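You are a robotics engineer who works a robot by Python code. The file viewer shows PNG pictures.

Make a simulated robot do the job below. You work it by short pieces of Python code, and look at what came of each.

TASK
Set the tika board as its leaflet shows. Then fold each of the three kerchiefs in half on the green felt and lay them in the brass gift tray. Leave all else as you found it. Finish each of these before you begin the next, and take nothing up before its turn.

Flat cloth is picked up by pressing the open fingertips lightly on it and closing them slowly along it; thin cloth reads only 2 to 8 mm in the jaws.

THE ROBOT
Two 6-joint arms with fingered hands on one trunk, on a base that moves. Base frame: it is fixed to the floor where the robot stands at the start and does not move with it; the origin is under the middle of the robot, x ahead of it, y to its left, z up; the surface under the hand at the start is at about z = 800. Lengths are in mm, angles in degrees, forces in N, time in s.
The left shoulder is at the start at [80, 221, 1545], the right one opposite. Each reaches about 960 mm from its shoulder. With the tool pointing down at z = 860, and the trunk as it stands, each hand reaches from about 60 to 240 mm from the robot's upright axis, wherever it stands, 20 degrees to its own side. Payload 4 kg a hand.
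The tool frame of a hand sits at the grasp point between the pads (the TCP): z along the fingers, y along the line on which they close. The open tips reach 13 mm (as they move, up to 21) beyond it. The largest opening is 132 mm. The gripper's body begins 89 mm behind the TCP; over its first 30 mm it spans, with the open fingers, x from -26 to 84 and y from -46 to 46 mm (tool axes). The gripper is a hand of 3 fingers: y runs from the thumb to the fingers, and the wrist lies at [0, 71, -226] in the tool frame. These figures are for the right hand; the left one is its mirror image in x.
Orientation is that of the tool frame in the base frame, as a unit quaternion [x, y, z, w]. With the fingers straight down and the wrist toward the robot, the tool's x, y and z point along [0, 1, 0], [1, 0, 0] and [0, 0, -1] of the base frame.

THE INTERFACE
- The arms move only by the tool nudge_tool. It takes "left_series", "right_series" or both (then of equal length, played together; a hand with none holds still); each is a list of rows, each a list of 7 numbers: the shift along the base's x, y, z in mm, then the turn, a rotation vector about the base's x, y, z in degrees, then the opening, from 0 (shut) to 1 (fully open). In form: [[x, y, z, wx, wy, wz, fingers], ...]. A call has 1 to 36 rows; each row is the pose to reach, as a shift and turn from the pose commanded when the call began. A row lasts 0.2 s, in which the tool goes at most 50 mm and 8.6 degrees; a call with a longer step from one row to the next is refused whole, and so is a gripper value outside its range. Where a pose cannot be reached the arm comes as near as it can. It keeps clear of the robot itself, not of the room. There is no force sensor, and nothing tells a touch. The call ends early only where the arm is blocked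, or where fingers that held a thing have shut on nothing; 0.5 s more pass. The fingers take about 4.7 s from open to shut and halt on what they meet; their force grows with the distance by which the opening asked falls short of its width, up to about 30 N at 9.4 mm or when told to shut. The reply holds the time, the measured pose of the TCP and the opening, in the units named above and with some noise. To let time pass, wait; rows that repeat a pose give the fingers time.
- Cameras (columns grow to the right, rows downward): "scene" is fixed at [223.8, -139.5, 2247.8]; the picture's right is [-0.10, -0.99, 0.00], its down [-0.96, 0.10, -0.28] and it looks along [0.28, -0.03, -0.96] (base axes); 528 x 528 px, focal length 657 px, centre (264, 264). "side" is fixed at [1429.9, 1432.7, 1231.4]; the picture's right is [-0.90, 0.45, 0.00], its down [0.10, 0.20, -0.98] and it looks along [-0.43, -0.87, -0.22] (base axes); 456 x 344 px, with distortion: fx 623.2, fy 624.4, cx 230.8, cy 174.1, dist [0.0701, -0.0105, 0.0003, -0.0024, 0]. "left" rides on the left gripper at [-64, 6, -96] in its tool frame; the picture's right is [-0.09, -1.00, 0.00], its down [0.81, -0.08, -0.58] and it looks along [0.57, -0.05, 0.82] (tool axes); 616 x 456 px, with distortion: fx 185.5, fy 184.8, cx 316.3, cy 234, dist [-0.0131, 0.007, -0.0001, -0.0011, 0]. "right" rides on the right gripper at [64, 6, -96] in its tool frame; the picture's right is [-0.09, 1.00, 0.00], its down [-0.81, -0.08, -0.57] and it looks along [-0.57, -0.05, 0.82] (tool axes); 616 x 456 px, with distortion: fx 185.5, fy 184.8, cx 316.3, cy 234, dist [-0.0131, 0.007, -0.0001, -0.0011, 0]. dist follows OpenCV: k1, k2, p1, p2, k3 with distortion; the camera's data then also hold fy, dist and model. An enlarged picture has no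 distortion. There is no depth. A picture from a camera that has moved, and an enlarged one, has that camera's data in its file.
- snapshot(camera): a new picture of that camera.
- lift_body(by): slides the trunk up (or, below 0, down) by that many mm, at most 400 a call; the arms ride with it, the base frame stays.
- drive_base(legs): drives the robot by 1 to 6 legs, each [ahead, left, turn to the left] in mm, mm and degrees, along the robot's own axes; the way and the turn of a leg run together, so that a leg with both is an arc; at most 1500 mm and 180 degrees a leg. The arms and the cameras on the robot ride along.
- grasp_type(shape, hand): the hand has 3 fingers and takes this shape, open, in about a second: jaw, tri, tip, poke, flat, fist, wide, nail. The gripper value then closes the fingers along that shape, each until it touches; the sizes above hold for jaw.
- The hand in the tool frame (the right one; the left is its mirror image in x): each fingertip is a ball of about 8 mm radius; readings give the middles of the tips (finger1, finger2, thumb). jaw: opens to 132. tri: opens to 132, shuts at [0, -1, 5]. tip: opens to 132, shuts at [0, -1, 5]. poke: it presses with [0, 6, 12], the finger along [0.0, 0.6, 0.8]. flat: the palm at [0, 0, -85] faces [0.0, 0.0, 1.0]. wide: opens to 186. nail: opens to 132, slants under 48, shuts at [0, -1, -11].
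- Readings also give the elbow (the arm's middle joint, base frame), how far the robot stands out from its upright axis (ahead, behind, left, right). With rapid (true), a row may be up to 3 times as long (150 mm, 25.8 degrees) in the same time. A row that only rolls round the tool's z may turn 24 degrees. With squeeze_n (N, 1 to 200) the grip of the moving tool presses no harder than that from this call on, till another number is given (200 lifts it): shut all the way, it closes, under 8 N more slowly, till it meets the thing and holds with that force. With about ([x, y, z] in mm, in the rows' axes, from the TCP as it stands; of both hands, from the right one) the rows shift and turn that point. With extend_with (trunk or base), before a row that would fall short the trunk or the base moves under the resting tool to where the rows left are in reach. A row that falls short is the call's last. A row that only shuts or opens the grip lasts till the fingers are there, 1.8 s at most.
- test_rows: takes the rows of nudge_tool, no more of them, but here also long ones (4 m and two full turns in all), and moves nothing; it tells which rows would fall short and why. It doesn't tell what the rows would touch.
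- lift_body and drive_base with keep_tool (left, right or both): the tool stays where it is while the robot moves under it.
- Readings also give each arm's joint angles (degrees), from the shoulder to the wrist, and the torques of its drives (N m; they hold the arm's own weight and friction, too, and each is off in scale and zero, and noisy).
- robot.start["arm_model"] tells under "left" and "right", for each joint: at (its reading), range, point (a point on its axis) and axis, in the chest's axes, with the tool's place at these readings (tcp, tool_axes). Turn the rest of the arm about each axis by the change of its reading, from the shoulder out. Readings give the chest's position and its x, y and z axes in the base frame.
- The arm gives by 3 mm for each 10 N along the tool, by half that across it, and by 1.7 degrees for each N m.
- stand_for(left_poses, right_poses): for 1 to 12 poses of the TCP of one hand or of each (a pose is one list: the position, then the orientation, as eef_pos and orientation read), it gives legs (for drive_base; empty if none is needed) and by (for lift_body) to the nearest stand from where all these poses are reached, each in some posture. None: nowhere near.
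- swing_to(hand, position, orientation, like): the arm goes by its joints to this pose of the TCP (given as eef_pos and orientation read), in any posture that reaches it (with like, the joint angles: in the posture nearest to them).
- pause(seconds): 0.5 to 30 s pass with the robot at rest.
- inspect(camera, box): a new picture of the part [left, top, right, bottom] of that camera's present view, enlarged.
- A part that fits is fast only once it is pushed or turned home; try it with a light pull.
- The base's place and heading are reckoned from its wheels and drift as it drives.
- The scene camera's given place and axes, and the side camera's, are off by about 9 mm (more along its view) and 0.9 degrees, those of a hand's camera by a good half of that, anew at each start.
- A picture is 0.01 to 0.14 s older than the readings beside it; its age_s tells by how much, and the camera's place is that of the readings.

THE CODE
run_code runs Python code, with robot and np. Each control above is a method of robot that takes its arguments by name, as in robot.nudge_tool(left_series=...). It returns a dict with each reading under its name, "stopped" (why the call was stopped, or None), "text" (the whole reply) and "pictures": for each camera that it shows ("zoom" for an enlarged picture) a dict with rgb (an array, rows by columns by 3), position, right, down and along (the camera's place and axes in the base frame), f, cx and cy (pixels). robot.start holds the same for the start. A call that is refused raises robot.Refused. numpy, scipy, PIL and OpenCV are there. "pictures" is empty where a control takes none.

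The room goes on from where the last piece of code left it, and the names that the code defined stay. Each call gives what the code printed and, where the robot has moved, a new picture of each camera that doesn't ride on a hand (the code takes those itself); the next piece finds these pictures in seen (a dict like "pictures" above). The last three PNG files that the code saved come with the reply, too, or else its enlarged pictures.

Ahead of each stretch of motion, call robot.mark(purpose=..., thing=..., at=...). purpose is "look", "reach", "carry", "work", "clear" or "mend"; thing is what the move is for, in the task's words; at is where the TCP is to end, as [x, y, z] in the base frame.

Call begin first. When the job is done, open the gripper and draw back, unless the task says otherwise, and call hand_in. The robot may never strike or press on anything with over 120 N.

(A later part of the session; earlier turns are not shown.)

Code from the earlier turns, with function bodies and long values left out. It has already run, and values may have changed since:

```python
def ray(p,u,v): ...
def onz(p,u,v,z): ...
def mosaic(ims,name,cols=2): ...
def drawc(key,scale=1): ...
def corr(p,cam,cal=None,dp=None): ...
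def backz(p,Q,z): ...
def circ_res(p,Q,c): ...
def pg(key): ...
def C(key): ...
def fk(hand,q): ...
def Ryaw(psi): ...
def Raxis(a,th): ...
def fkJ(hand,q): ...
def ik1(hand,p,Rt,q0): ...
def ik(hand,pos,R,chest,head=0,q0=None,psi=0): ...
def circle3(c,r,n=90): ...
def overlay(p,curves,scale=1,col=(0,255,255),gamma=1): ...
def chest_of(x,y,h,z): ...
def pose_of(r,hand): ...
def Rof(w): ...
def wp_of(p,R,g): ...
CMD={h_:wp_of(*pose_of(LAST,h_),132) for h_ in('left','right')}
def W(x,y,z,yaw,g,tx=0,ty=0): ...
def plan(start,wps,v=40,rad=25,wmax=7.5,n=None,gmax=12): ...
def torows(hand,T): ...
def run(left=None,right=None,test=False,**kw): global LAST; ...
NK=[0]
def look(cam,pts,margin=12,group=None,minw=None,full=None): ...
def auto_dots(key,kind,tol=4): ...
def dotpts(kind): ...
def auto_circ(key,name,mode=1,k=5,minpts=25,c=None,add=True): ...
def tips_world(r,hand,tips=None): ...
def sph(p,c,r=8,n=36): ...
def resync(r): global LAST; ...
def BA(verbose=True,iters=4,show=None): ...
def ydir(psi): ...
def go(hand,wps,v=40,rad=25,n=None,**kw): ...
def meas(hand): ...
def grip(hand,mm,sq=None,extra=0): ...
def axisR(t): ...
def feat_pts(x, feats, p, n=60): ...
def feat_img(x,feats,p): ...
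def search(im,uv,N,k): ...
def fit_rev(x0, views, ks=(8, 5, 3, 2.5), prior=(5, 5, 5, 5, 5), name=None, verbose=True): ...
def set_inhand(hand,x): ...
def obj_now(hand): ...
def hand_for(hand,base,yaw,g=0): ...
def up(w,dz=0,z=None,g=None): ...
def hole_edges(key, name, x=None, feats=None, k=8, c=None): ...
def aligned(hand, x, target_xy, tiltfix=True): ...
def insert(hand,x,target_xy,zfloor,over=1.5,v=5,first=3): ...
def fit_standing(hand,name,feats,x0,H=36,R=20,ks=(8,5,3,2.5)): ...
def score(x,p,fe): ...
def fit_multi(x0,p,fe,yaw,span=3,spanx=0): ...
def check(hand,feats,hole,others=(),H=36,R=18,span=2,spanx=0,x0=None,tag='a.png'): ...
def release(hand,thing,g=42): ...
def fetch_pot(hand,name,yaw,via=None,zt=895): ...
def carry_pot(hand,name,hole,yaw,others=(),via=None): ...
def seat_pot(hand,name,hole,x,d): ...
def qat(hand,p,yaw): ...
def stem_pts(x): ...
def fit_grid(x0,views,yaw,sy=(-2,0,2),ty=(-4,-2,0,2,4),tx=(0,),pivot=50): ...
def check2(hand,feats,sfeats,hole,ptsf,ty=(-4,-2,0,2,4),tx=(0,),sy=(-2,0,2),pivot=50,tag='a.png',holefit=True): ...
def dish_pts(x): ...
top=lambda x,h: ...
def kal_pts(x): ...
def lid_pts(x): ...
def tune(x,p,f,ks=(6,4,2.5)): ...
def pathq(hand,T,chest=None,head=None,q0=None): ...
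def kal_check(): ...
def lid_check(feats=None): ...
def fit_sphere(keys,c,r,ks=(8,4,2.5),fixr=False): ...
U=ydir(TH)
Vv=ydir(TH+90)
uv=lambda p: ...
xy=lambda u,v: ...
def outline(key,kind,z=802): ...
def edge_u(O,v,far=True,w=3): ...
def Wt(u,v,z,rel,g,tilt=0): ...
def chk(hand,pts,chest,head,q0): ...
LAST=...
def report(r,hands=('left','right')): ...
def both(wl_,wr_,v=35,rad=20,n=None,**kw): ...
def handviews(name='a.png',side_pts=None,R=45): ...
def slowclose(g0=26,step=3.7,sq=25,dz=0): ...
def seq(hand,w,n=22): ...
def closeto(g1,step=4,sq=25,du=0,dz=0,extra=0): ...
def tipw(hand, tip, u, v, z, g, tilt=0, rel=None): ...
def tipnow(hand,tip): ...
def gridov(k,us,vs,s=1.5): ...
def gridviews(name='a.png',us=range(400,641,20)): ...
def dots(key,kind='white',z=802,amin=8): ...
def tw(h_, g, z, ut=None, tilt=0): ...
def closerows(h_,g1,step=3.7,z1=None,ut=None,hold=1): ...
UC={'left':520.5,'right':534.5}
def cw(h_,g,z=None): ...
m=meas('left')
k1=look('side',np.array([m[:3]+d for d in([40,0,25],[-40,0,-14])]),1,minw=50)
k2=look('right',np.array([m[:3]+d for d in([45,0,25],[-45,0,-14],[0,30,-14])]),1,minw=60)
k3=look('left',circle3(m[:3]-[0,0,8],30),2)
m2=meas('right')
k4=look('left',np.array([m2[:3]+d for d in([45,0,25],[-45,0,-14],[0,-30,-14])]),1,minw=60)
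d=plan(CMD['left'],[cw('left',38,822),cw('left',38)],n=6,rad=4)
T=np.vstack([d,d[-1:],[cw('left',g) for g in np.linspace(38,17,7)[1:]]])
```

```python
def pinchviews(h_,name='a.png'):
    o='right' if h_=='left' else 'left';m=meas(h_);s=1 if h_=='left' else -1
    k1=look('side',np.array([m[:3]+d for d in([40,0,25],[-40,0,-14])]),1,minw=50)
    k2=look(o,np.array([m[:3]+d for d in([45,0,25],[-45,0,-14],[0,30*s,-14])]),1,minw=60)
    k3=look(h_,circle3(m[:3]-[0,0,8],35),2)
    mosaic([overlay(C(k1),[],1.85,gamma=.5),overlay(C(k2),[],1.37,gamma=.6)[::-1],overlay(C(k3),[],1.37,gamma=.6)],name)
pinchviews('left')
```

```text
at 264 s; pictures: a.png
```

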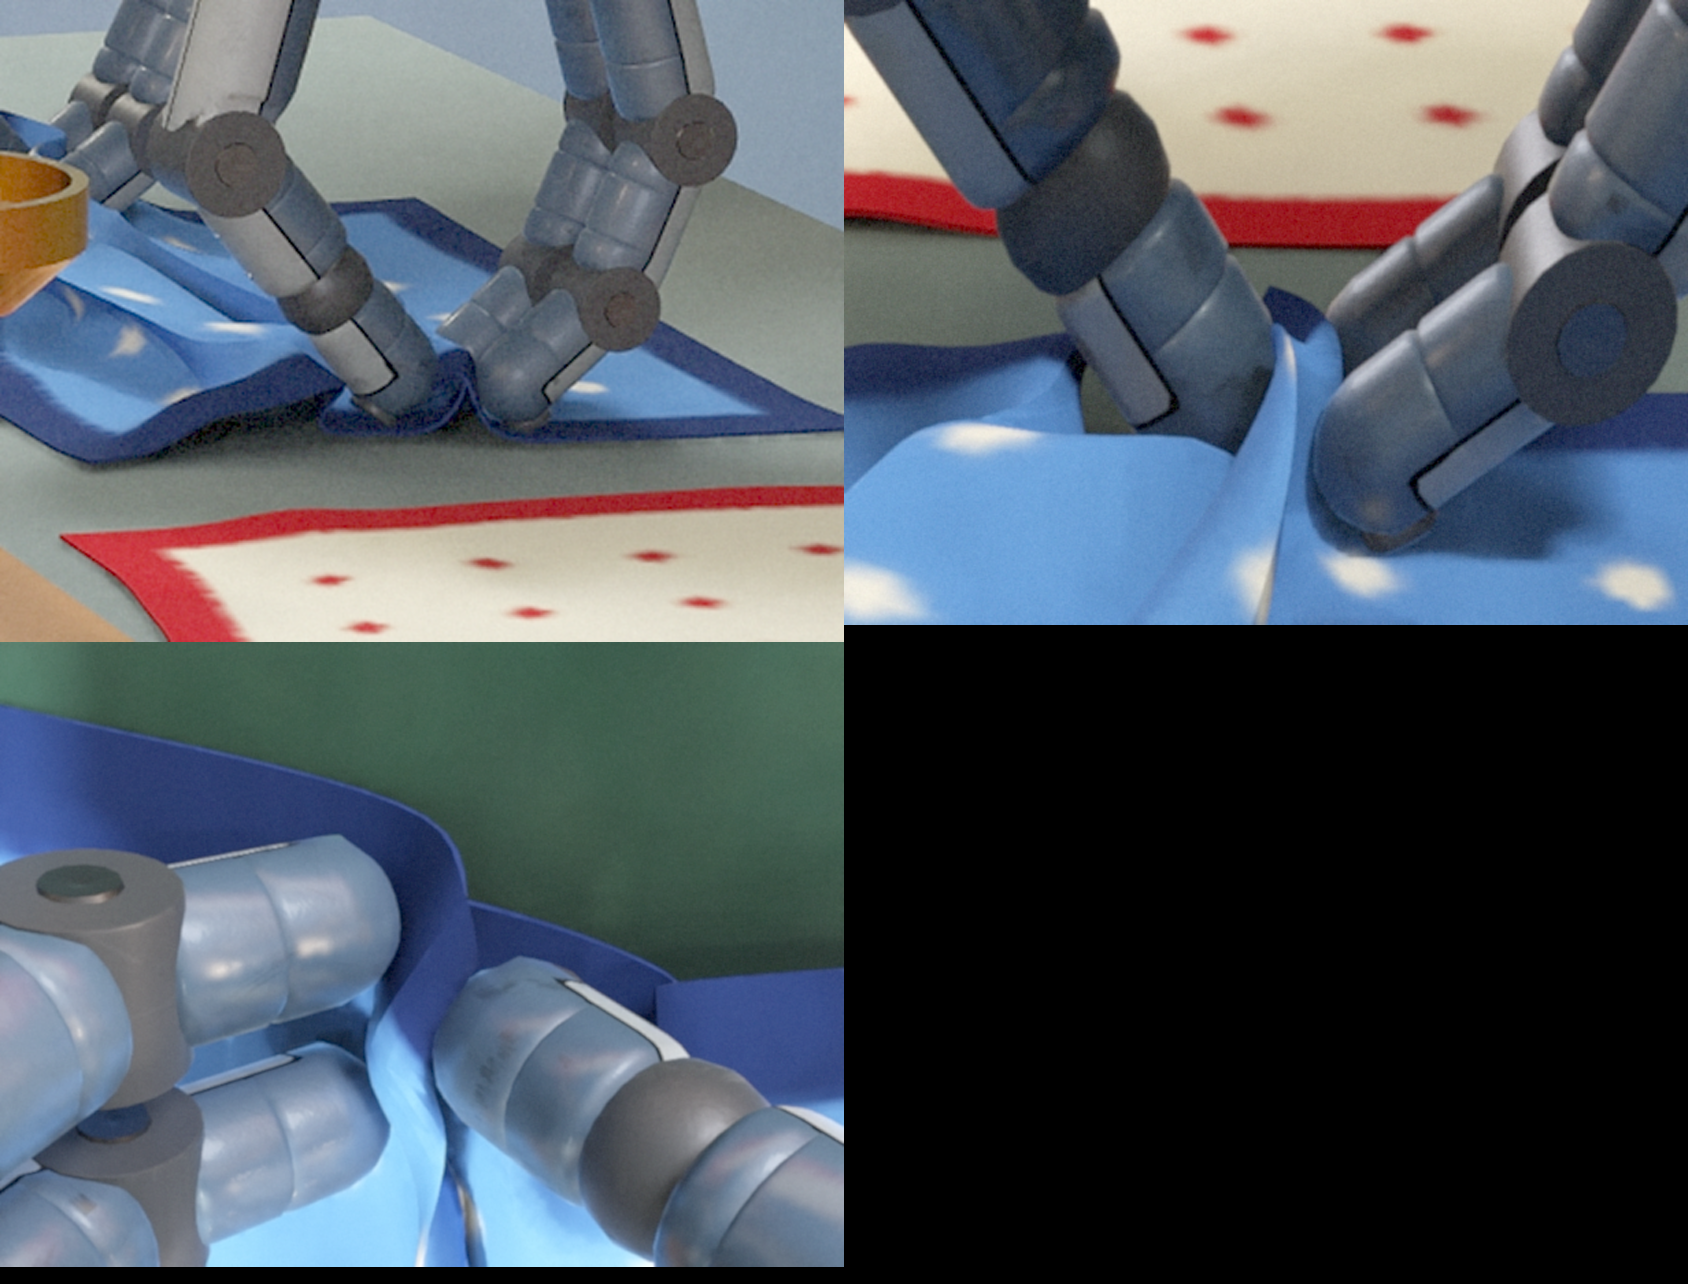

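```python
T=np.array([cw('left',g,z) for g,z in((12,813.2),(8.5,813.0),(5,813.0),(5,813.0))])
r=run(left=T,squeeze_n=10)
pinchviews('left')
```

```text
t 265.2 stopped None
left uv [ 515.9 -177.9] z 813.4 g 7.8 err [-0.11  0.09  0.4   0.05 -0.04  0.3 ] q [ -43.  -17.    0.  118.  -27.  -73. -135.] tips [ 8.9  4.   8.9  3.9 -7.6  1.9]
at 265 s; pictures: scene, side, a.png
```

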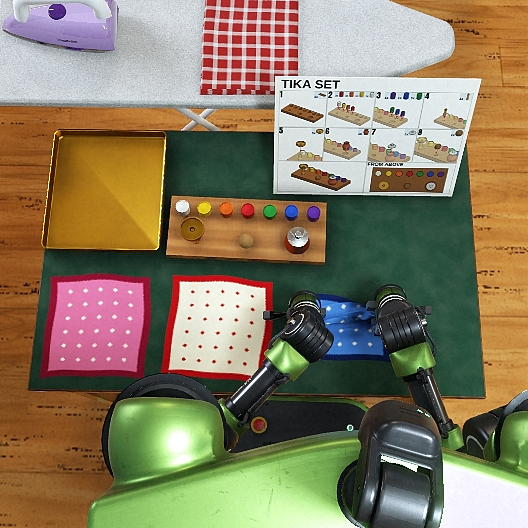

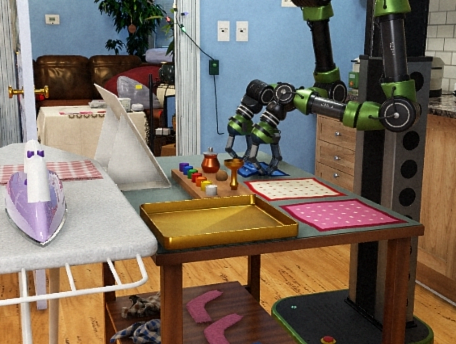

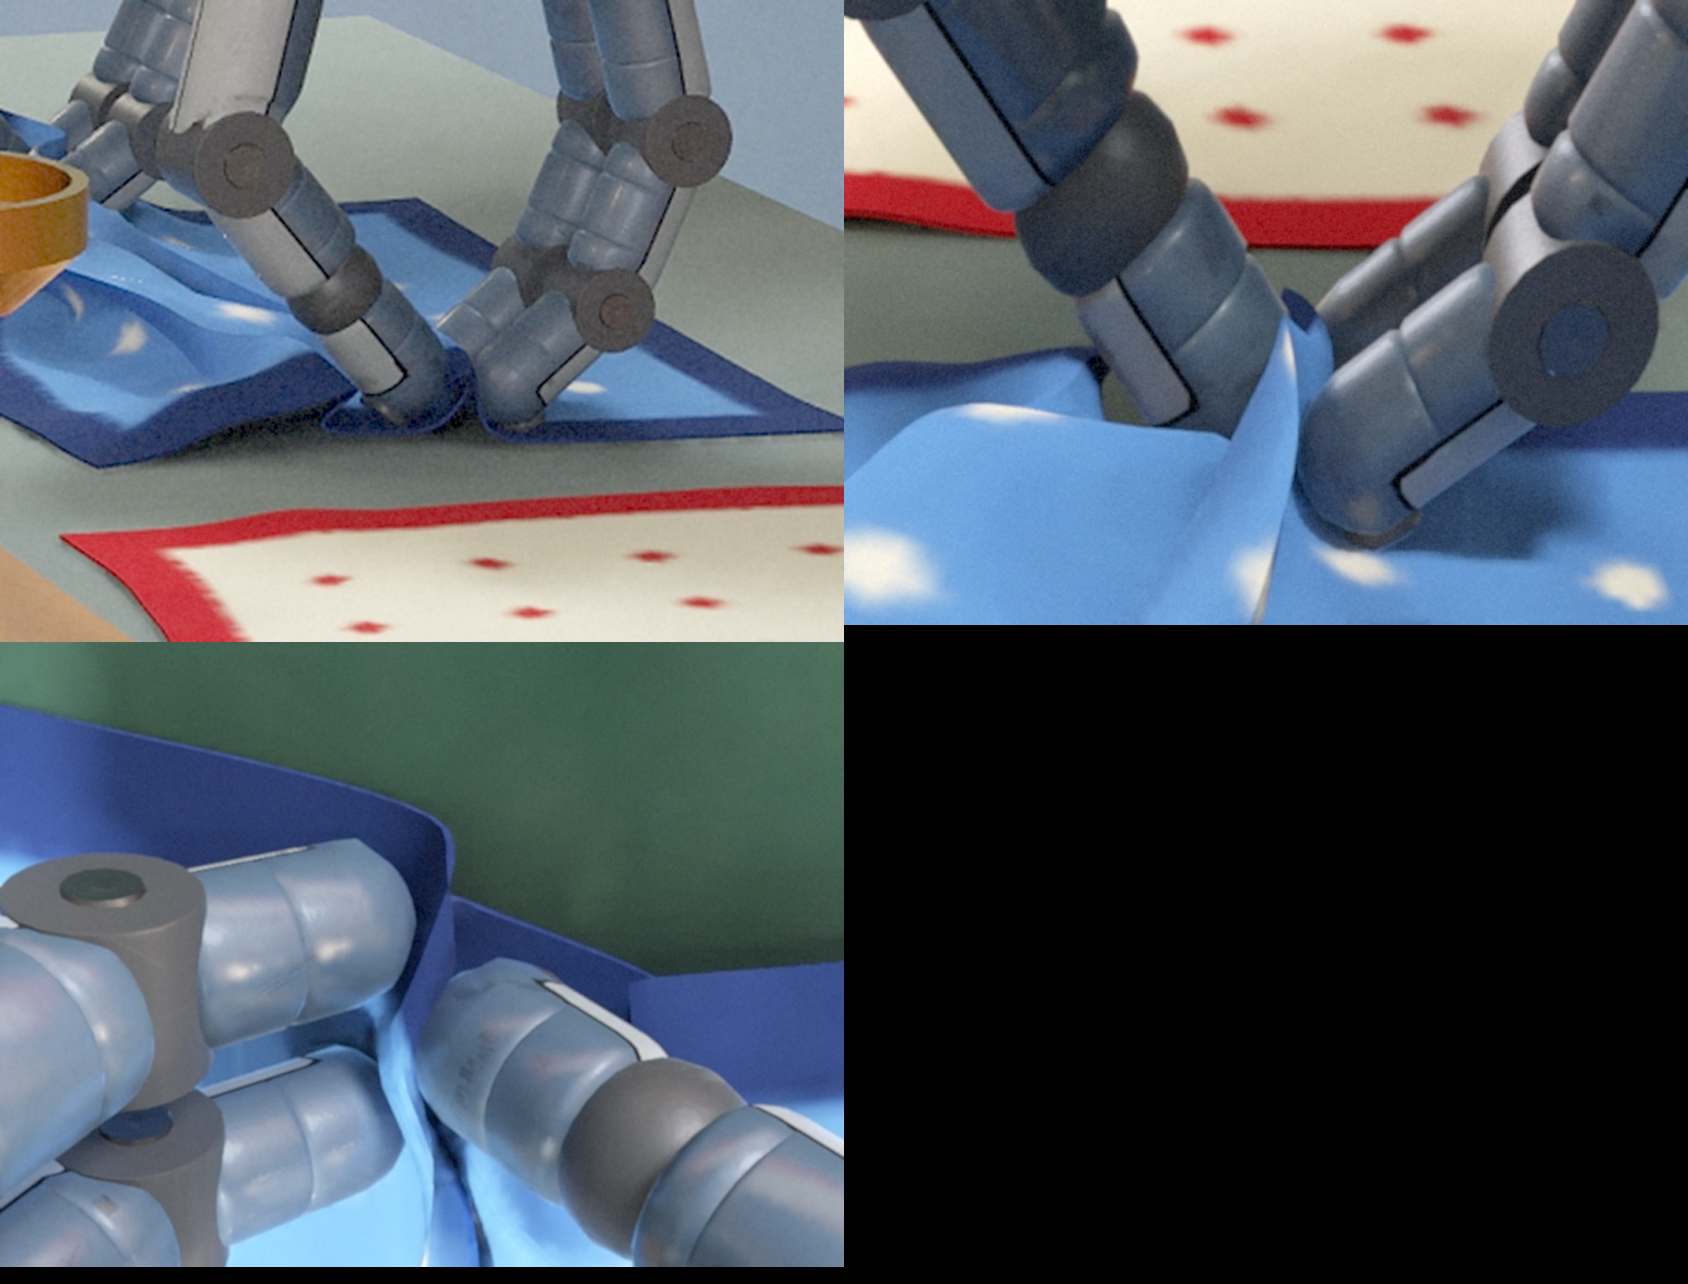

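```python
r=run(left=np.array([cw('left',0,813.2)]*2),squeeze_n=10)
robot.mark(purpose='work',thing='blue kerchief',at=[float(x) for x in cw('left',0,850)[:3]])
Tl,Tr=both([up(CMD['left'],z=850)],[up(CMD['right'],z=850)],v=7)
r=run(left=Tl,right=Tr)
handviews('a.png',R=70)
```

```text
t 265.9 stopped None
left uv [ 516. -178.] z 813.6 g 7.1 err [-0.01 -0.01  0.4   0.05 -0.13  0.22] q [ -43.  -17.    0.  118.  -27.  -73. -135.] tips [ 8.9  4.   8.9  3.9 -7.6  1.9]
t 268.2 stopped None
left uv [ 516.1 -177.9] z 849.8 g 7.0 err [ 0.09  0.09 -0.2   0.05 -0.13  0.22] q [ -43.  -16.    0.  124.  -26.  -79. -138.] tips [ 8.9  4.   8.9  3.9 -7.6  1.9]
right uv [ 534.1 -350.1] z 850.1 g 7.5 err [-0.41 -0.03  0.1  -0.19  0.33  0.33] q [ -22.  -22.    0.  128.  -14.  -69. -158.] tips [ 5.7  3.   4.7  3.1 -6.  -0.2]
at 268 s; pictures: scene, side, a.png
```

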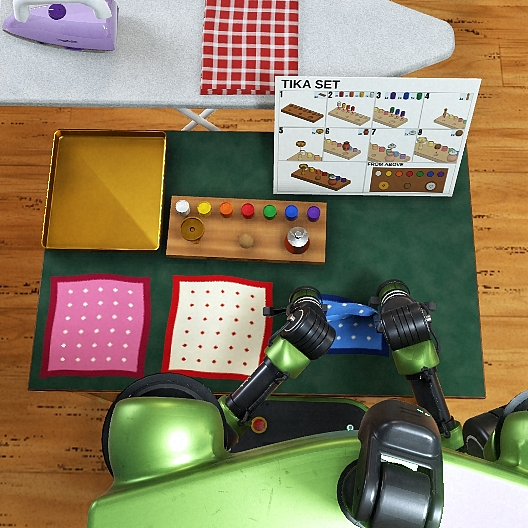

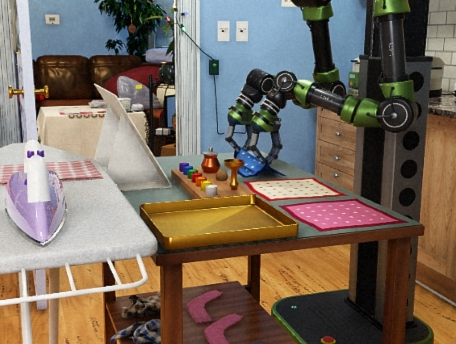

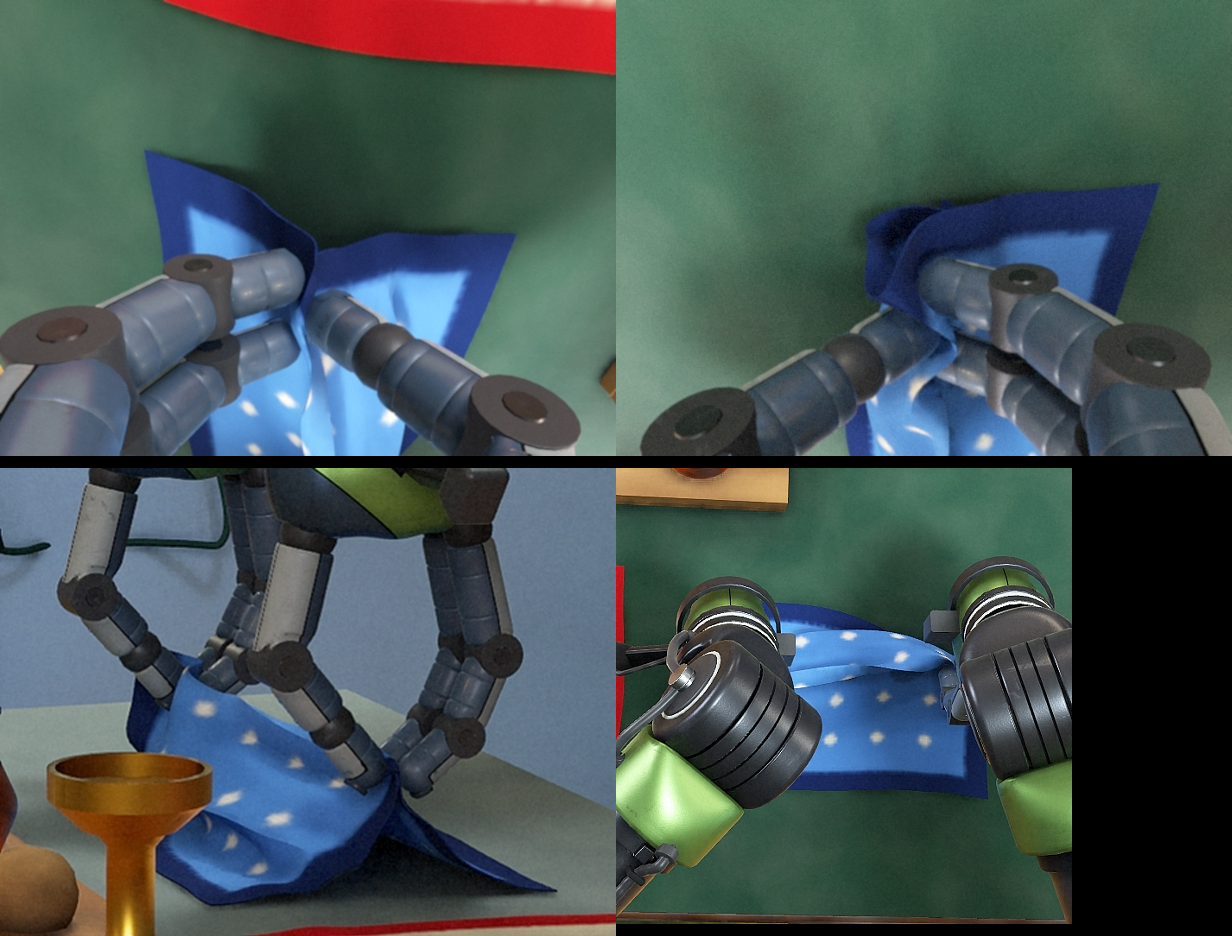

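```python
wl=[Wt(540,-177.5,940,-180,0,0)];wr=[Wt(540,-350.5,940,180,0,0)]
robot.mark(purpose='work',thing='blue kerchief',at=[float(x) for x in wl[0][:3]])
Tl,Tr=both(wl,wr,v=14)
r=run(left=Tl,right=Tr)
def hangviews(name='a.png'):
    a,b=meas('left')[:3],meas('right')[:3]
    pts=np.array([p+[*(U*du+Vv*dv),dz] for p,dv in((a,35),(b,-35)) for du in(-70,70) for dz in(25,800-p[2])])
    ims=[overlay(C(look('side',pts,3)),[],1.85,gamma=.6),overlay(C(look('scene',pts,6)),[],1.2,gamma=.7)]
    for h_ in('left','right'): ims.append(overlay(C(look(h_,pts[4:] if h_=='left' else pts[:4],6)),[],1.37,gamma=.7))
    mosaic(ims,name)
hangviews()
```

```text
t 270.7 stopped None
left uv [ 540.6 -178.1] z 939.7 g 6.8 err [ 0.5  -0.71 -0.3   0.05  0.1   0.4 ] q [ -40.   -8.    0.  133.  -25.  -92. -147.] tips [ 8.9  4.   7.8  4.2 -7.6  1.9]
right uv [ 540.2 -350.5] z 939.2 g 7.5 err [ 0.18  0.01 -0.8  -0.19  0.33  0.14] q [ -21.  -17.    0.  140.  -13.  -85. -162.] tips [ 5.7  3.   4.7  3.1 -6.  -0.2]
at 271 s; pictures: scene, side, a.png
```

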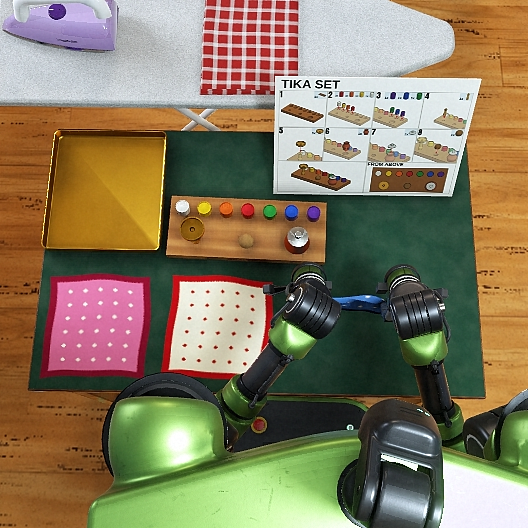

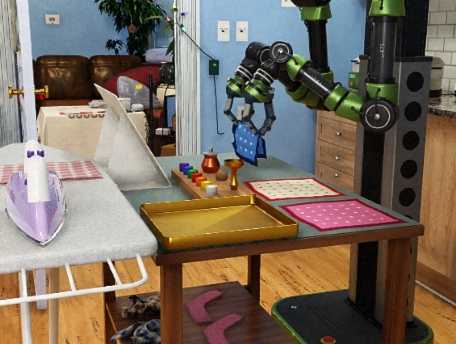

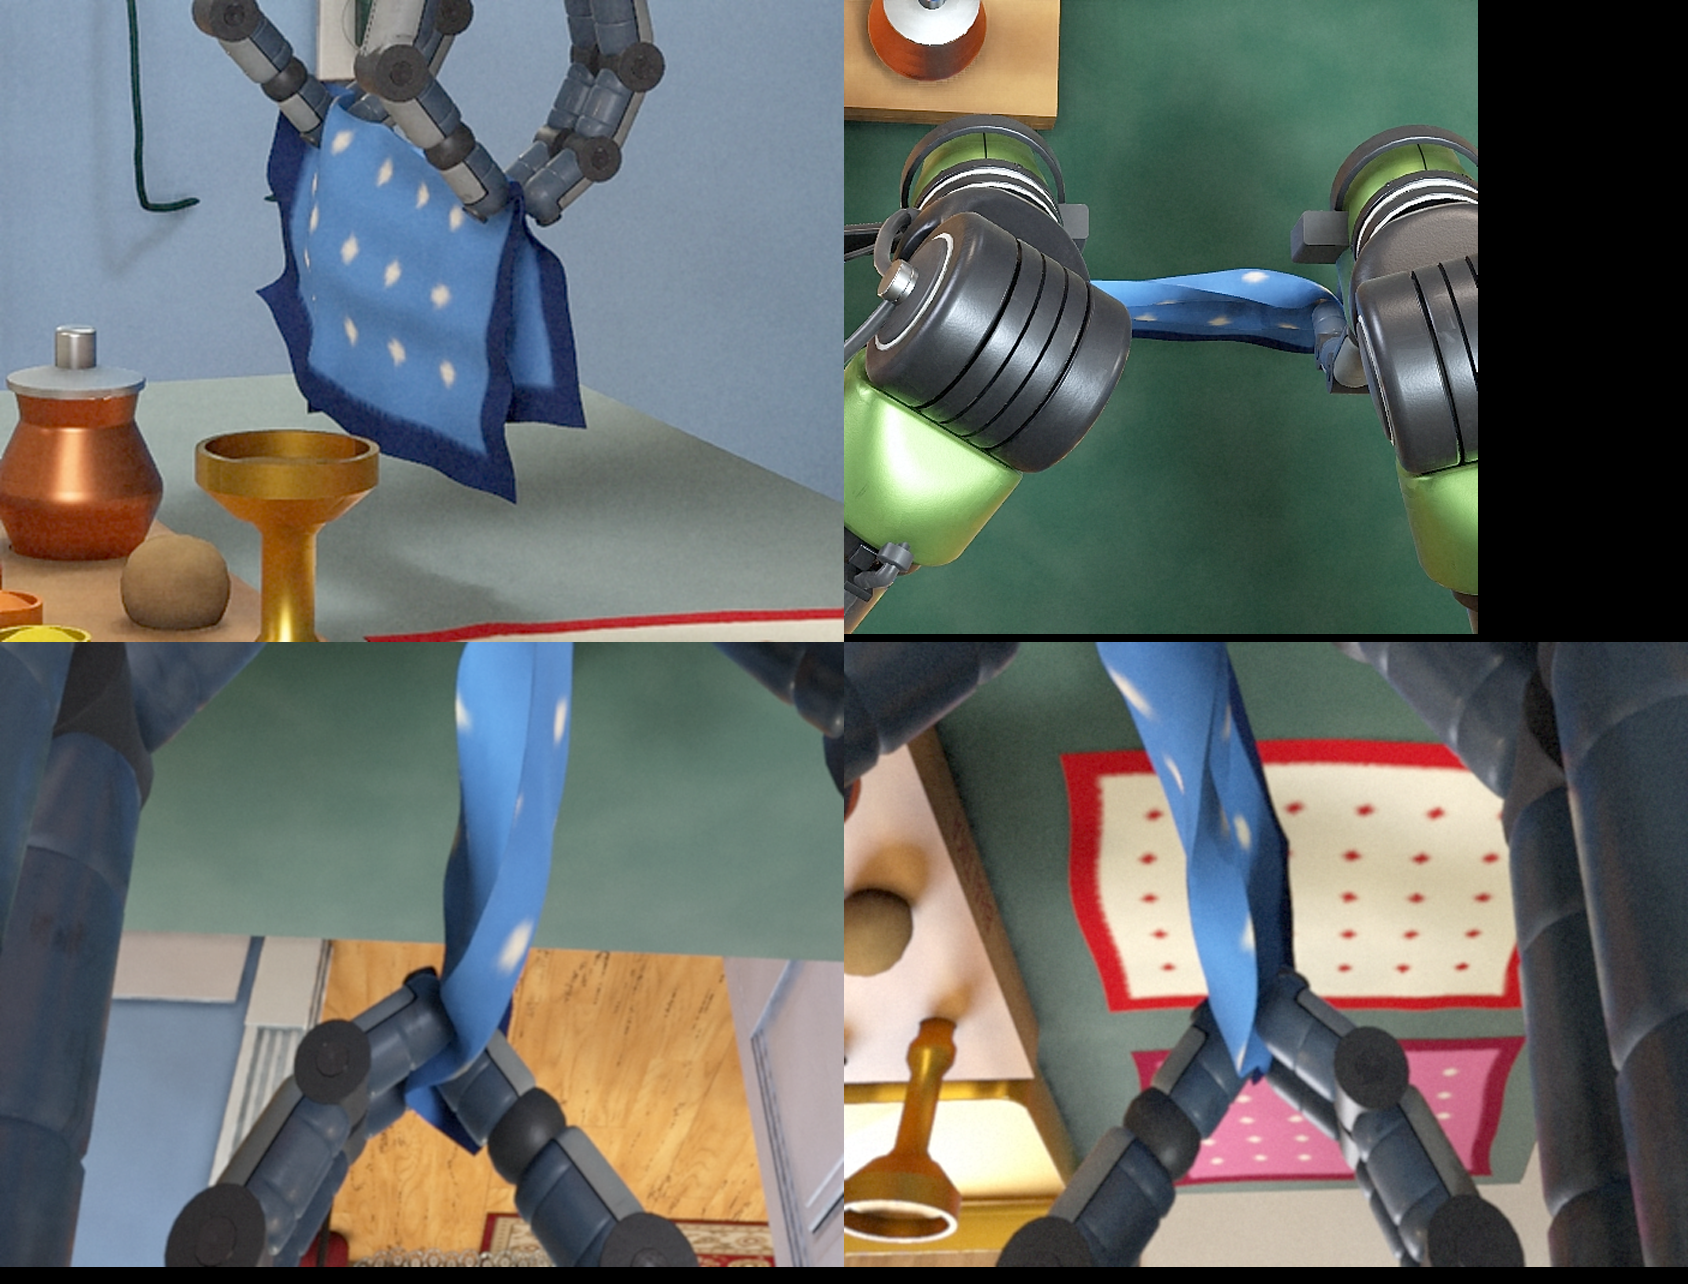

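```python
kS=f'side#{NK[0]-3}';p=C(kS)
def onv(p,x,y,v):
    o,d=ray(p,x,y);V3=np.r_[Vv,0];X=o+d*(v-o@V3)/(d@V3);return np.r_[uv(X),X[2]].round(1)
for n,(x,y),v in(('far-left',(515,502),-148),('near-left',(585,428),-148),('far-right',(258,290),-376),('near-right?',(310,412),-376),('crest L',(515,181),-148),('crest R',(330,84),-376)):
    print(n,onv(p,x/1.85,y/1.85,v))
a,b=meas('left')[:3],meas('right')[:3]
k1=look('right',np.array([b+[*(U*du+Vv*dv),dz] for du in(-45,45) for dv,dz in((-30,20),(-30,-130),(30,-130))]),5)
k2=look('left',np.array([a+[*(U*du+Vv*dv),dz] for du in(-45,45) for dv,dz in((30,20),(30,-130),(-30,-130))]),5)
k3=look('side',np.array([b+[*(U*du+Vv*dv),dz] for du in(-35,35) for dv,dz in((-30,20),(-30,-130))]),2)
mosaic([overlay(C(k2),[],1.37,gamma=.6),overlay(C(k1),[],1.37,gamma=.6),overlay(C(k3),[],1.85,gamma=.5)],'a.png')
```

```text
far-left [ 546.4 -148.   835.9]
near-left [ 521.1 -148.   860.1]
far-right [ 559.3 -376.   872.7]
near-right? [ 538.1 -376.   824.8]
crest L [ 548.4 -148.   946.3]
crest R [ 531.2 -376.   949.5]
at 272 s; pictures: a.png
```

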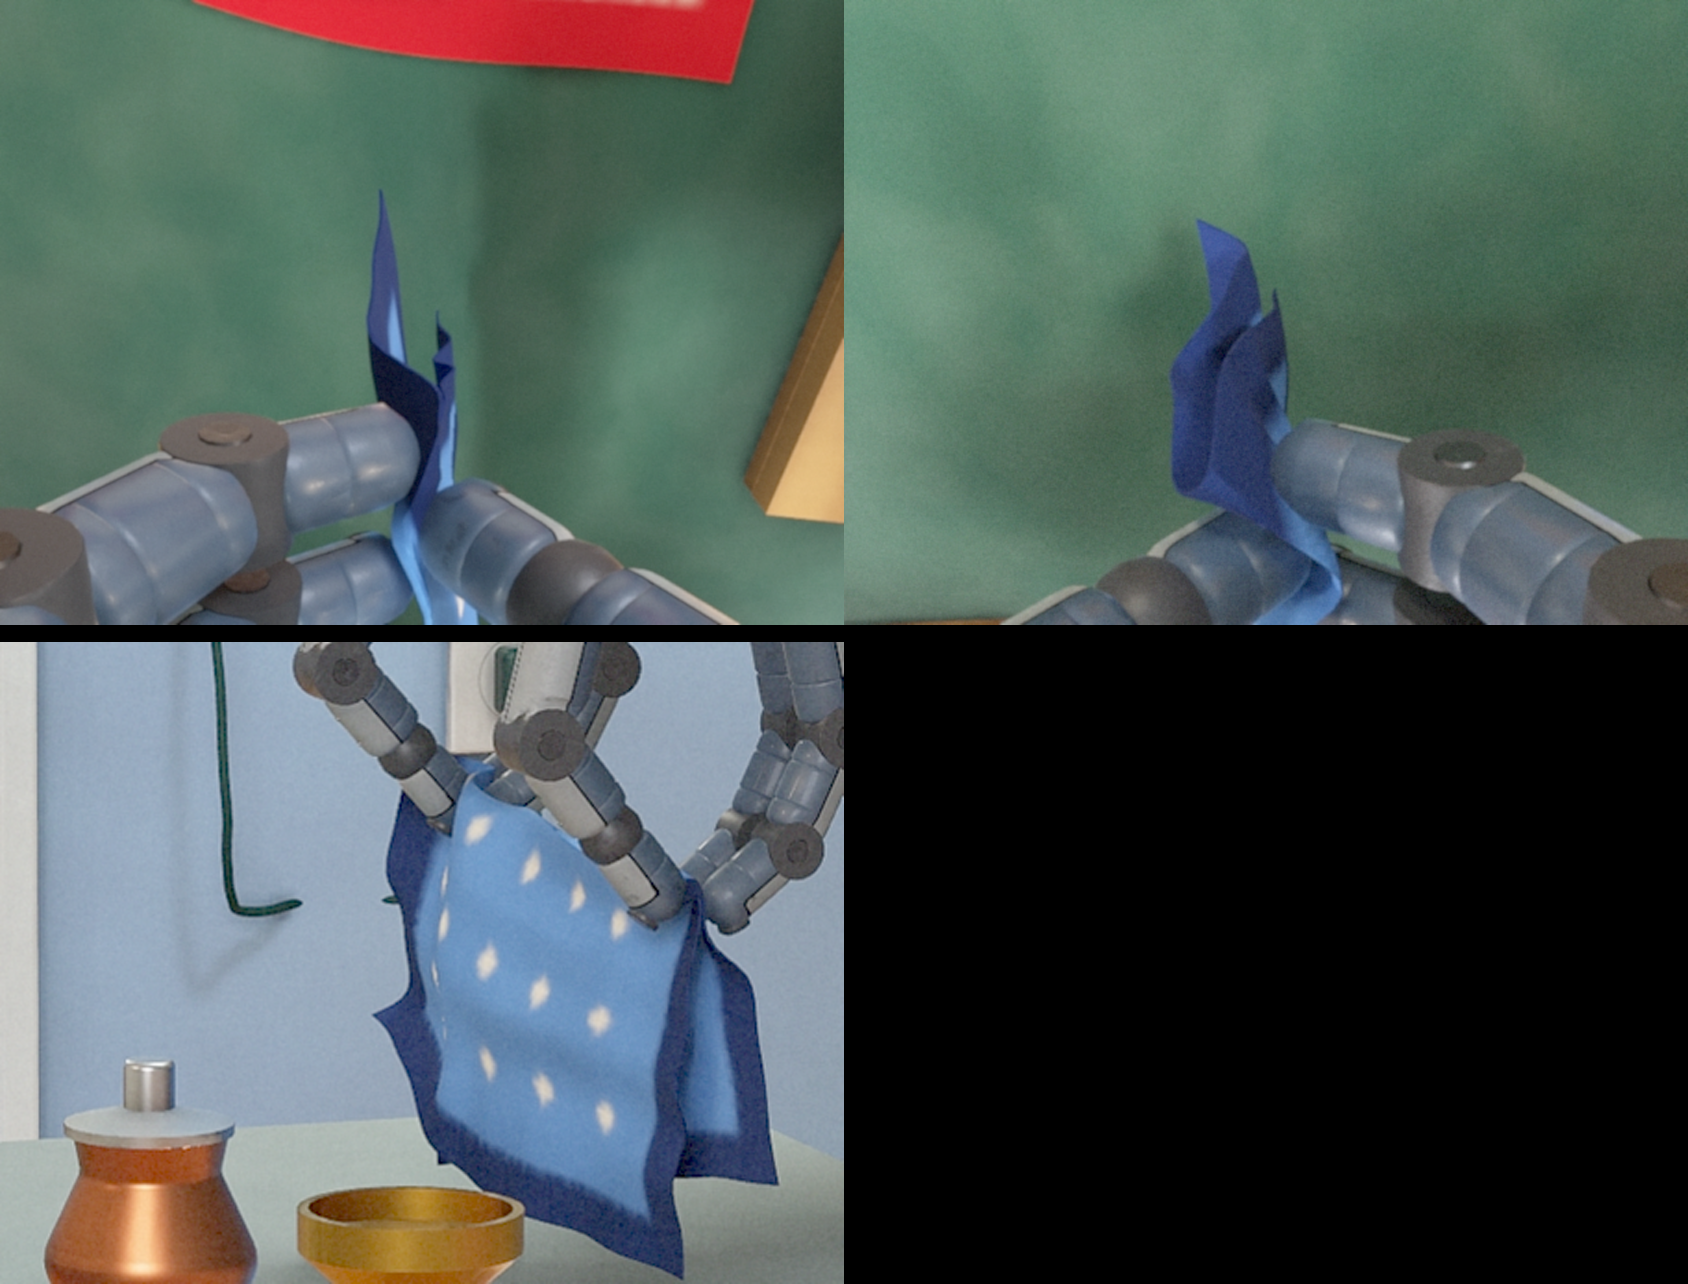

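```python
wl=[Wt(440,-223,935,-192,0,0),Wt(500,-223,895,-192,0,0),Wt(600,-223,821,-192,0,0)]
wr=[Wt(403,-393,935,168,0,0),Wt(463,-393,895,168,0,0),Wt(563,-393,821,168,0,0)]
A1,B1=both(wl[:1],wr[:1],v=18)
A2=plan(A1[-1],wl[1:],v=11,rad=30);B2=plan(B1[-1],wr[1:],n=len(A2),v=11,rad=30)
Tl=np.vstack([A1,A2]);Tr=np.vstack([B1,B2])
print(len(Tl),pathq('left',Tl),pathq('right',Tr))
r=run(left=Tl,right=Tr,test=True)
```

```text
32 {'err': np.float64(0.0), 'margin': array([ 47.,  51.,   9., 135.,  22.,  19.])} {'err': np.float64(56.7), 'margin': array([ 74.,  22.,   0., 137.,  30.,   9.])}
32 right hand would fall short: row 6, 7, 8, 9, 10, 11, 12, 13, 14, 15, 16 (row 6: joint 3 at its end (1 is at the shoulder); short by 19.0 mm and 1.0 degrees; another posture of the arm reaches the last pose; with extend_with the robot looks for a place from which the rows are in reach)
left fingertips at the last pose, as now bent (base frame): [[565.0, -277.0, 817.0], [558.0, -300.0, 817.0], [577.0, -294.0, 819.0]]
right fingertips at the last pose, as now bent (base frame): [[504.0, -465.0, 818.0], [512.0, -442.0, 818.0], [519.0, -457.0, 821.0]]
at 272 s; pictures: scene, side
```

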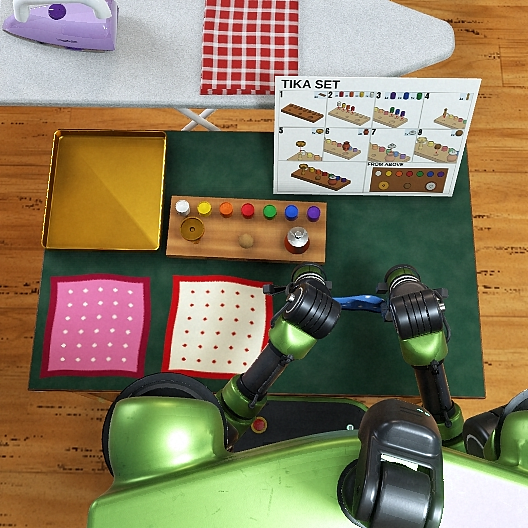

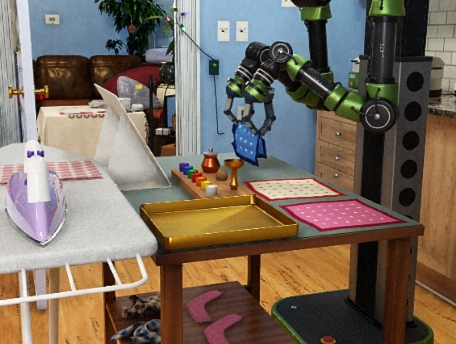

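```python
def laypath(ti,u0=440,z0=935):
    wl=[Wt(u0,-223,z0,-192,0,ti),Wt(u0+60,-223,895,-192,0,ti),Wt(600,-223,821,-192,0,0)]
    wr=[Wt(u0-37,-393,z0,168,0,ti),Wt(u0+23,-393,895,168,0,ti),Wt(563,-393,821,168,0,0)]
    A1,B1=both(wl[:1],wr[:1],v=18)
    A2=plan(A1[-1],wl[1:],v=11,rad=30);B2=plan(B1[-1],wr[1:],n=len(A2),v=11,rad=30)
    return np.vstack([A1,A2]),np.vstack([B1,B2])
ch=np.array(LAST['chest position'])
for ti,dz in((-10,0),(-15,0),(0,50),(0,80),(-8,40)):
    Tl,Tr=laypath(ti);print(ti,dz,pathq('left',Tl,ch+[0,0,dz]),pathq('right',Tr,ch+[0,0,dz]))
E_l=[Wt(541,-188,814,-195,40),Wt(541,-190,900,-190,0),Wt(505,-215,900,-180,0),Wt(505,-215,815,-180,0)]
E_r=[Wt(466,-354,814,160,40),Wt(480,-360,900,165,0),Wt(505,-397,900,178,0),Wt(505,-397,815,178,0)]
for dz in(0,50,80): print(dz,pathq('left',E_l,ch+[0,0,dz]),pathq('right',E_r,ch+[0,0,dz]))
```

```text
-10 0 {'err': np.float64(0.0), 'margin': array([ 54.,  55.,  11., 140.,  15.,  19.])} {'err': np.float64(36.6), 'margin': array([ 83.,  31.,   0., 146.,  23.,   9.])}
-15 0 {'err': np.float64(0.0), 'margin': array([ 57.,  57.,  13., 140.,  12.,  19.])} {'err': np.float64(21.2), 'margin': array([ 86.,  35.,   0., 147.,  17.,   9.])}
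0 50 {'err': np.float64(0.0), 'margin': array([ 47.,  48.,  16., 135.,  30.,  22.])} {'err': np.float64(0.0), 'margin': array([ 74.,  21.,   2., 136.,  39.,  12.])}
0 80 {'err': np.float64(0.0), 'margin': array([ 46.,  46.,  20., 135.,  35.,  24.])} {'err': np.float64(0.0), 'margin': array([ 74.,  20.,   7., 135.,  45.,  13.])}
-8 40 {'err': np.float64(0.0), 'margin': array([ 53.,  51.,  16., 139.,  24.,  22.])} {'err': np.float64(0.0), 'margin': array([ 82.,  27.,   1., 144.,  34.,  11.])}
0 {'err': np.float64(0.0), 'margin': array([ 57.,  51.,  19., 133.,  26.,  18.])} {'err': np.float64(0.0), 'margin': array([ 72.,  35.,   7., 131.,  33.,   5.])}
50 {'err': np.float64(0.0), 'margin': array([ 57.,  51.,  26., 132.,  34.,  21.])} {'err': np.float64(0.0), 'margin': array([ 72.,  36.,  14., 130.,  41.,   7.])}
80 {'err': np.float64(0.0), 'margin': array([ 57.,  52.,  30., 131.,  38.,  23.])} {'err': np.float64(0.0), 'margin': array([ 72.,  36.,  19., 128.,  46.,   8.])}
at 272 s; pictures: none, as the robot has not moved
```

```python
robot.mark(purpose='work',thing='blue kerchief',at=[float(x) for x in Wt(600,-223,821,-192,0,0)[:3]])
r=robot.lift_body(by=70,keep_tool='both');print(r['stopped'],r['chest position'],r['left_eef_pos'],r['right_eef_pos'],r['left_gripper_width'],r['right_gripper_width'])
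resync(r)
Tl,Tr=laypath(0)
r=run(left=Tl,right=Tr,test=True)
if 'fall short' not in r['text']:
    r=run(left=Tl,right=Tr)
VB={'left':-223,'right':-393}
ks=gridviews('a.png',us=range(420,621,20))
```

```text
None [147.2, -230.7, 1449.9] [515.7, -239.1, 939.1] [495.3, -410.6, 939.5] 6.8 7.5
32 every row is in reach
left fingertips at the last pose, as now bent (base frame): [[565.0, -278.0, 818.0], [558.0, -301.0, 818.0], [577.0, -294.0, 820.0]]
right fingertips at the last pose, as now bent (base frame): [[504.0, -465.0, 818.0], [512.0, -443.0, 818.0], [519.0, -458.0, 821.0]]
t 280.9 stopped None
left uv [ 599.8 -223.4] z 821.7 g 6.8 err [-0.28 -0.32  0.7  -0.1   0.21  0.29] q [ -38.   -4.    0.   97.  -20.  -57. -148.] tips [ 8.9  4.   7.8  4.2 -7.6  1.9]
right uv [ 563.2 -393.8] z 821.0 g 7.5 err [ 0.1  -0.8   0.    0.15  0.32 -0.05] q [ -13.  -20.    0.  110.  -19.  -54. -150.] tips [ 5.7  3.   4.7  3.1 -6.  -0.2]
at 281 s; pictures: scene, side, a.png
```

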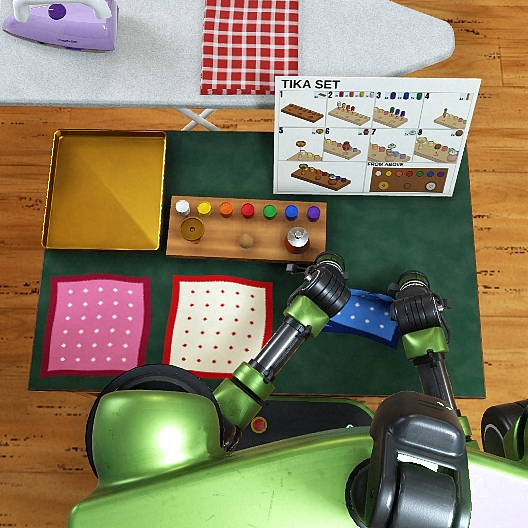

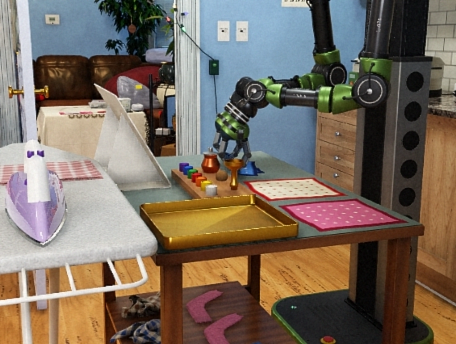

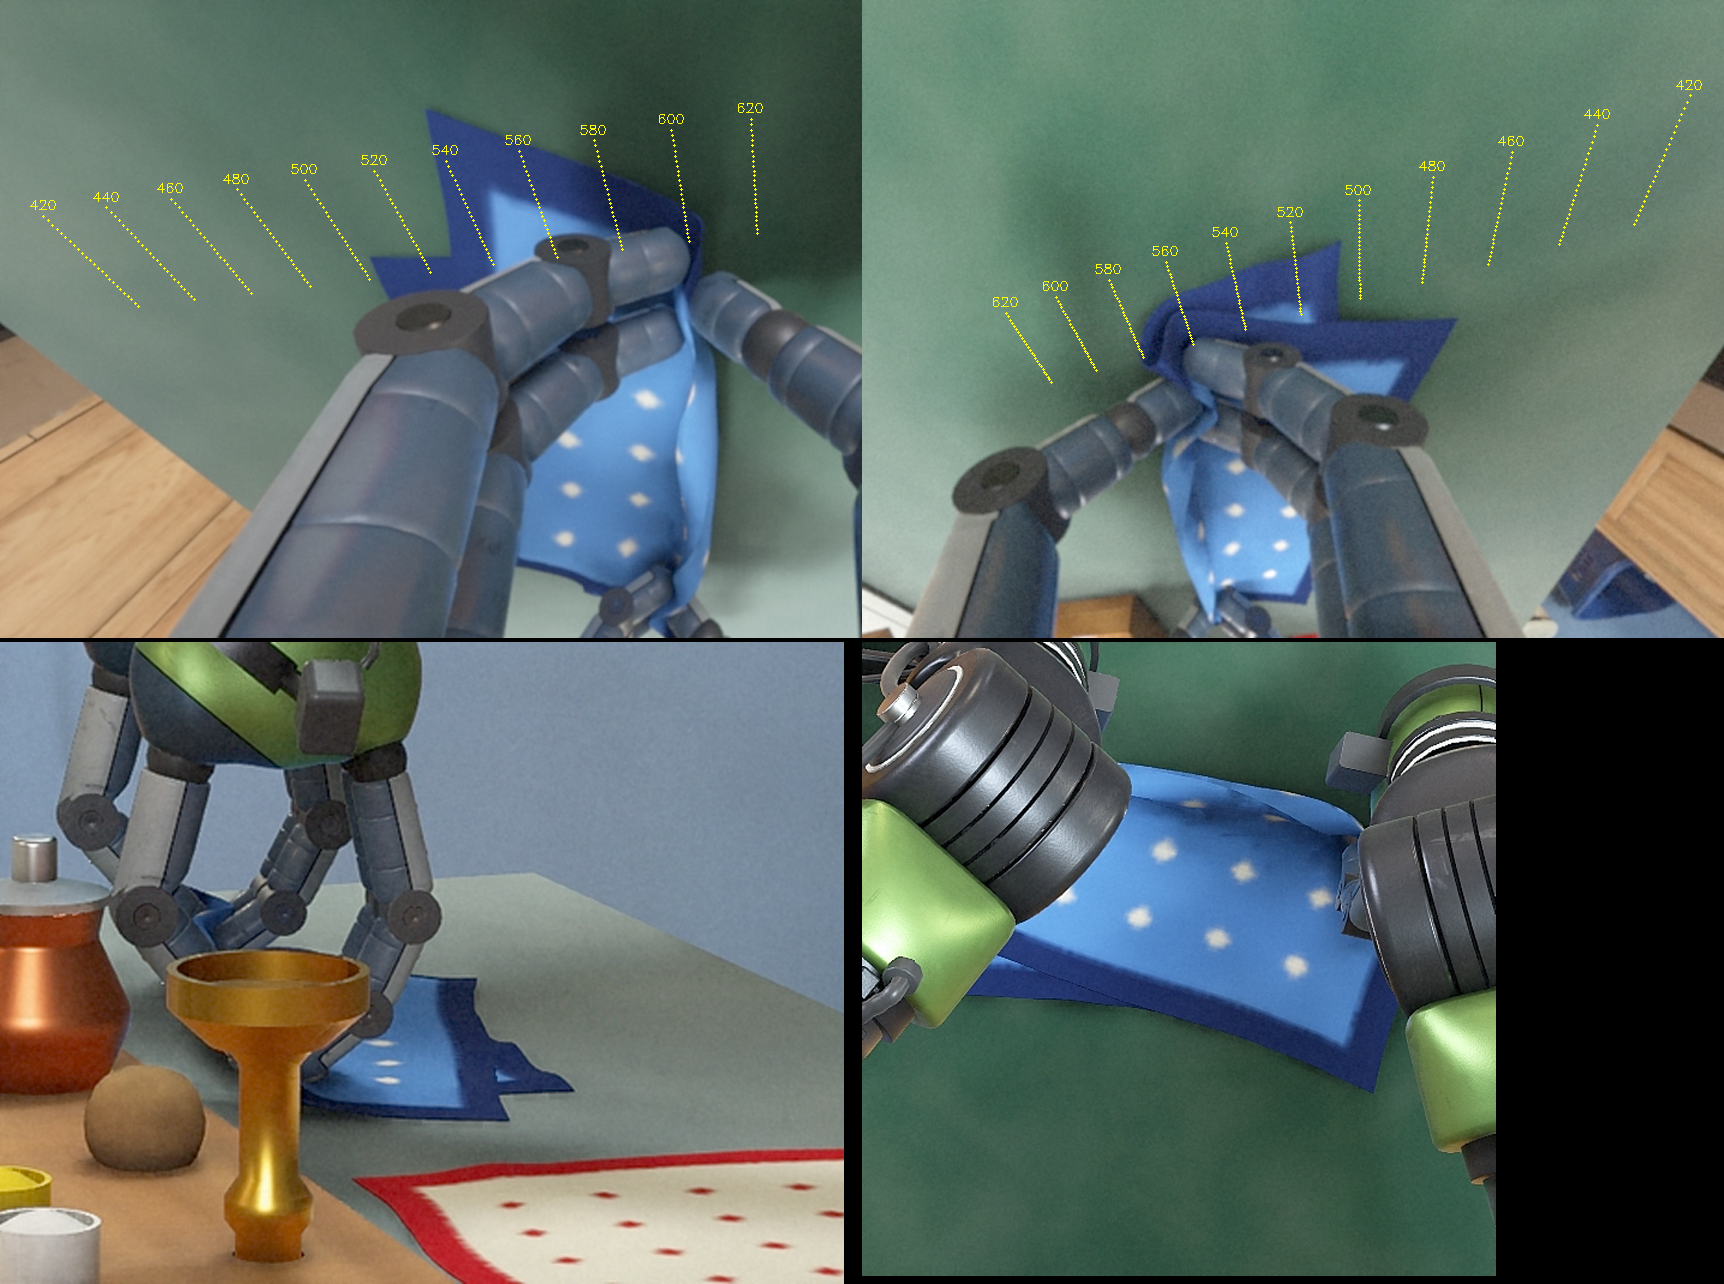

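```python
def pick(k,x,y,s=1.4,ox=0,oy=0,z=802):
    X=onz(C(k),(x-ox+.5)/s-.5,(y-oy+.5)/s-.5,z);return uv(X).round(1)
TLc=pick(ks[0],428,110,z=804);BL=pick(ks[0],371,258);TRc=pick(ks[1],1456,319,ox=862);BR=pick(ks[1],1340,241,ox=862)
print(TLc,TRc,BL,BR,np.linalg.norm(TLc-TRc),np.linalg.norm(BL-BR),pick(ks[3],1373,1092,1.2,862,642))
e=(TRc-TLc)/np.linalg.norm(TRc-TLc);nrm=np.array([-e[1],e[0]]);print(e,nrm,np.degrees(np.arctan2(nrm[1],nrm[0])))
cL=TLc+e*22+nrm*32;cR=TRc-e*22+nrm*32;print(cL,cR)
wl=[up(CMD['left'],g=26),up(CMD['left'],z=846,g=40),Wt(*cL,840,-197,42,0)]
wr=[up(CMD['right'],g=26),up(CMD['right'],z=846,g=40),Wt(*cR,840,160,42,0)]
A1=np.array([up(CMD['left'],g=g) for g in(10,15,20,25)]);B1=np.array([up(CMD['right'],g=g) for g in(10,15,20,25)])
A2=plan(A1[-1],wl[1:],v=16,rad=14,gmax=5,n=12);B2=plan(B1[-1],wr[1:],v=16,rad=14,gmax=5,n=12)
Tl=np.vstack([A1,A2]);Tr=np.vstack([B1,B2]);print(pathq('left',Tl),pathq('right',Tr))
robot.mark(purpose='mend',thing='blue kerchief',at=[float(x) for x in Tl[-1][:3]])
r=run(left=Tl,right=Tr,squeeze_n=10)
VB={'left':-200,'right':-380}
ks=gridviews('a.png',us=range(440,641,20))
```

```text
[ 542.5 -171.1] [ 467.  -385.5] [ 504.5 -206.5] [ 505.8 -423.5] 227.3051033303036 217.00389397427872 [ 466.9 -386. ]
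[-0.33 -0.94] [ 0.94 -0.33] -19.399486794390075
[ 565.38 -202.48] [ 504.49 -375.38]
{'err': np.float64(0.0), 'margin': array([ 70.,  55.,  42., 144.,  55.,  17.])} {'err': np.float64(0.0), 'margin': array([ 83.,  39.,  30., 134.,  52.,  22.])}
t 285.3 stopped None
left uv [ 565.1 -202.5] z 840.9 g 39.8 err [-0.29  0.06  0.9   0.03  0.38  0.25] q [ -38.  -11.    0.  106.  -16.  -58. -155.] tips [ 27.8   6.5  27.6   6.2 -30.    3.6]
right uv [ 504.7 -376. ] z 840.7 g 41.3 err [ 0.15 -0.63  0.7   0.46  0.32 -0.07] q [ -24.  -27.    0.  118.  -29.  -62. -130.] tips [ 28.3   5.3  28.    5.5 -30.3   4. ]
at 285 s; pictures: scene, side, a.png
```

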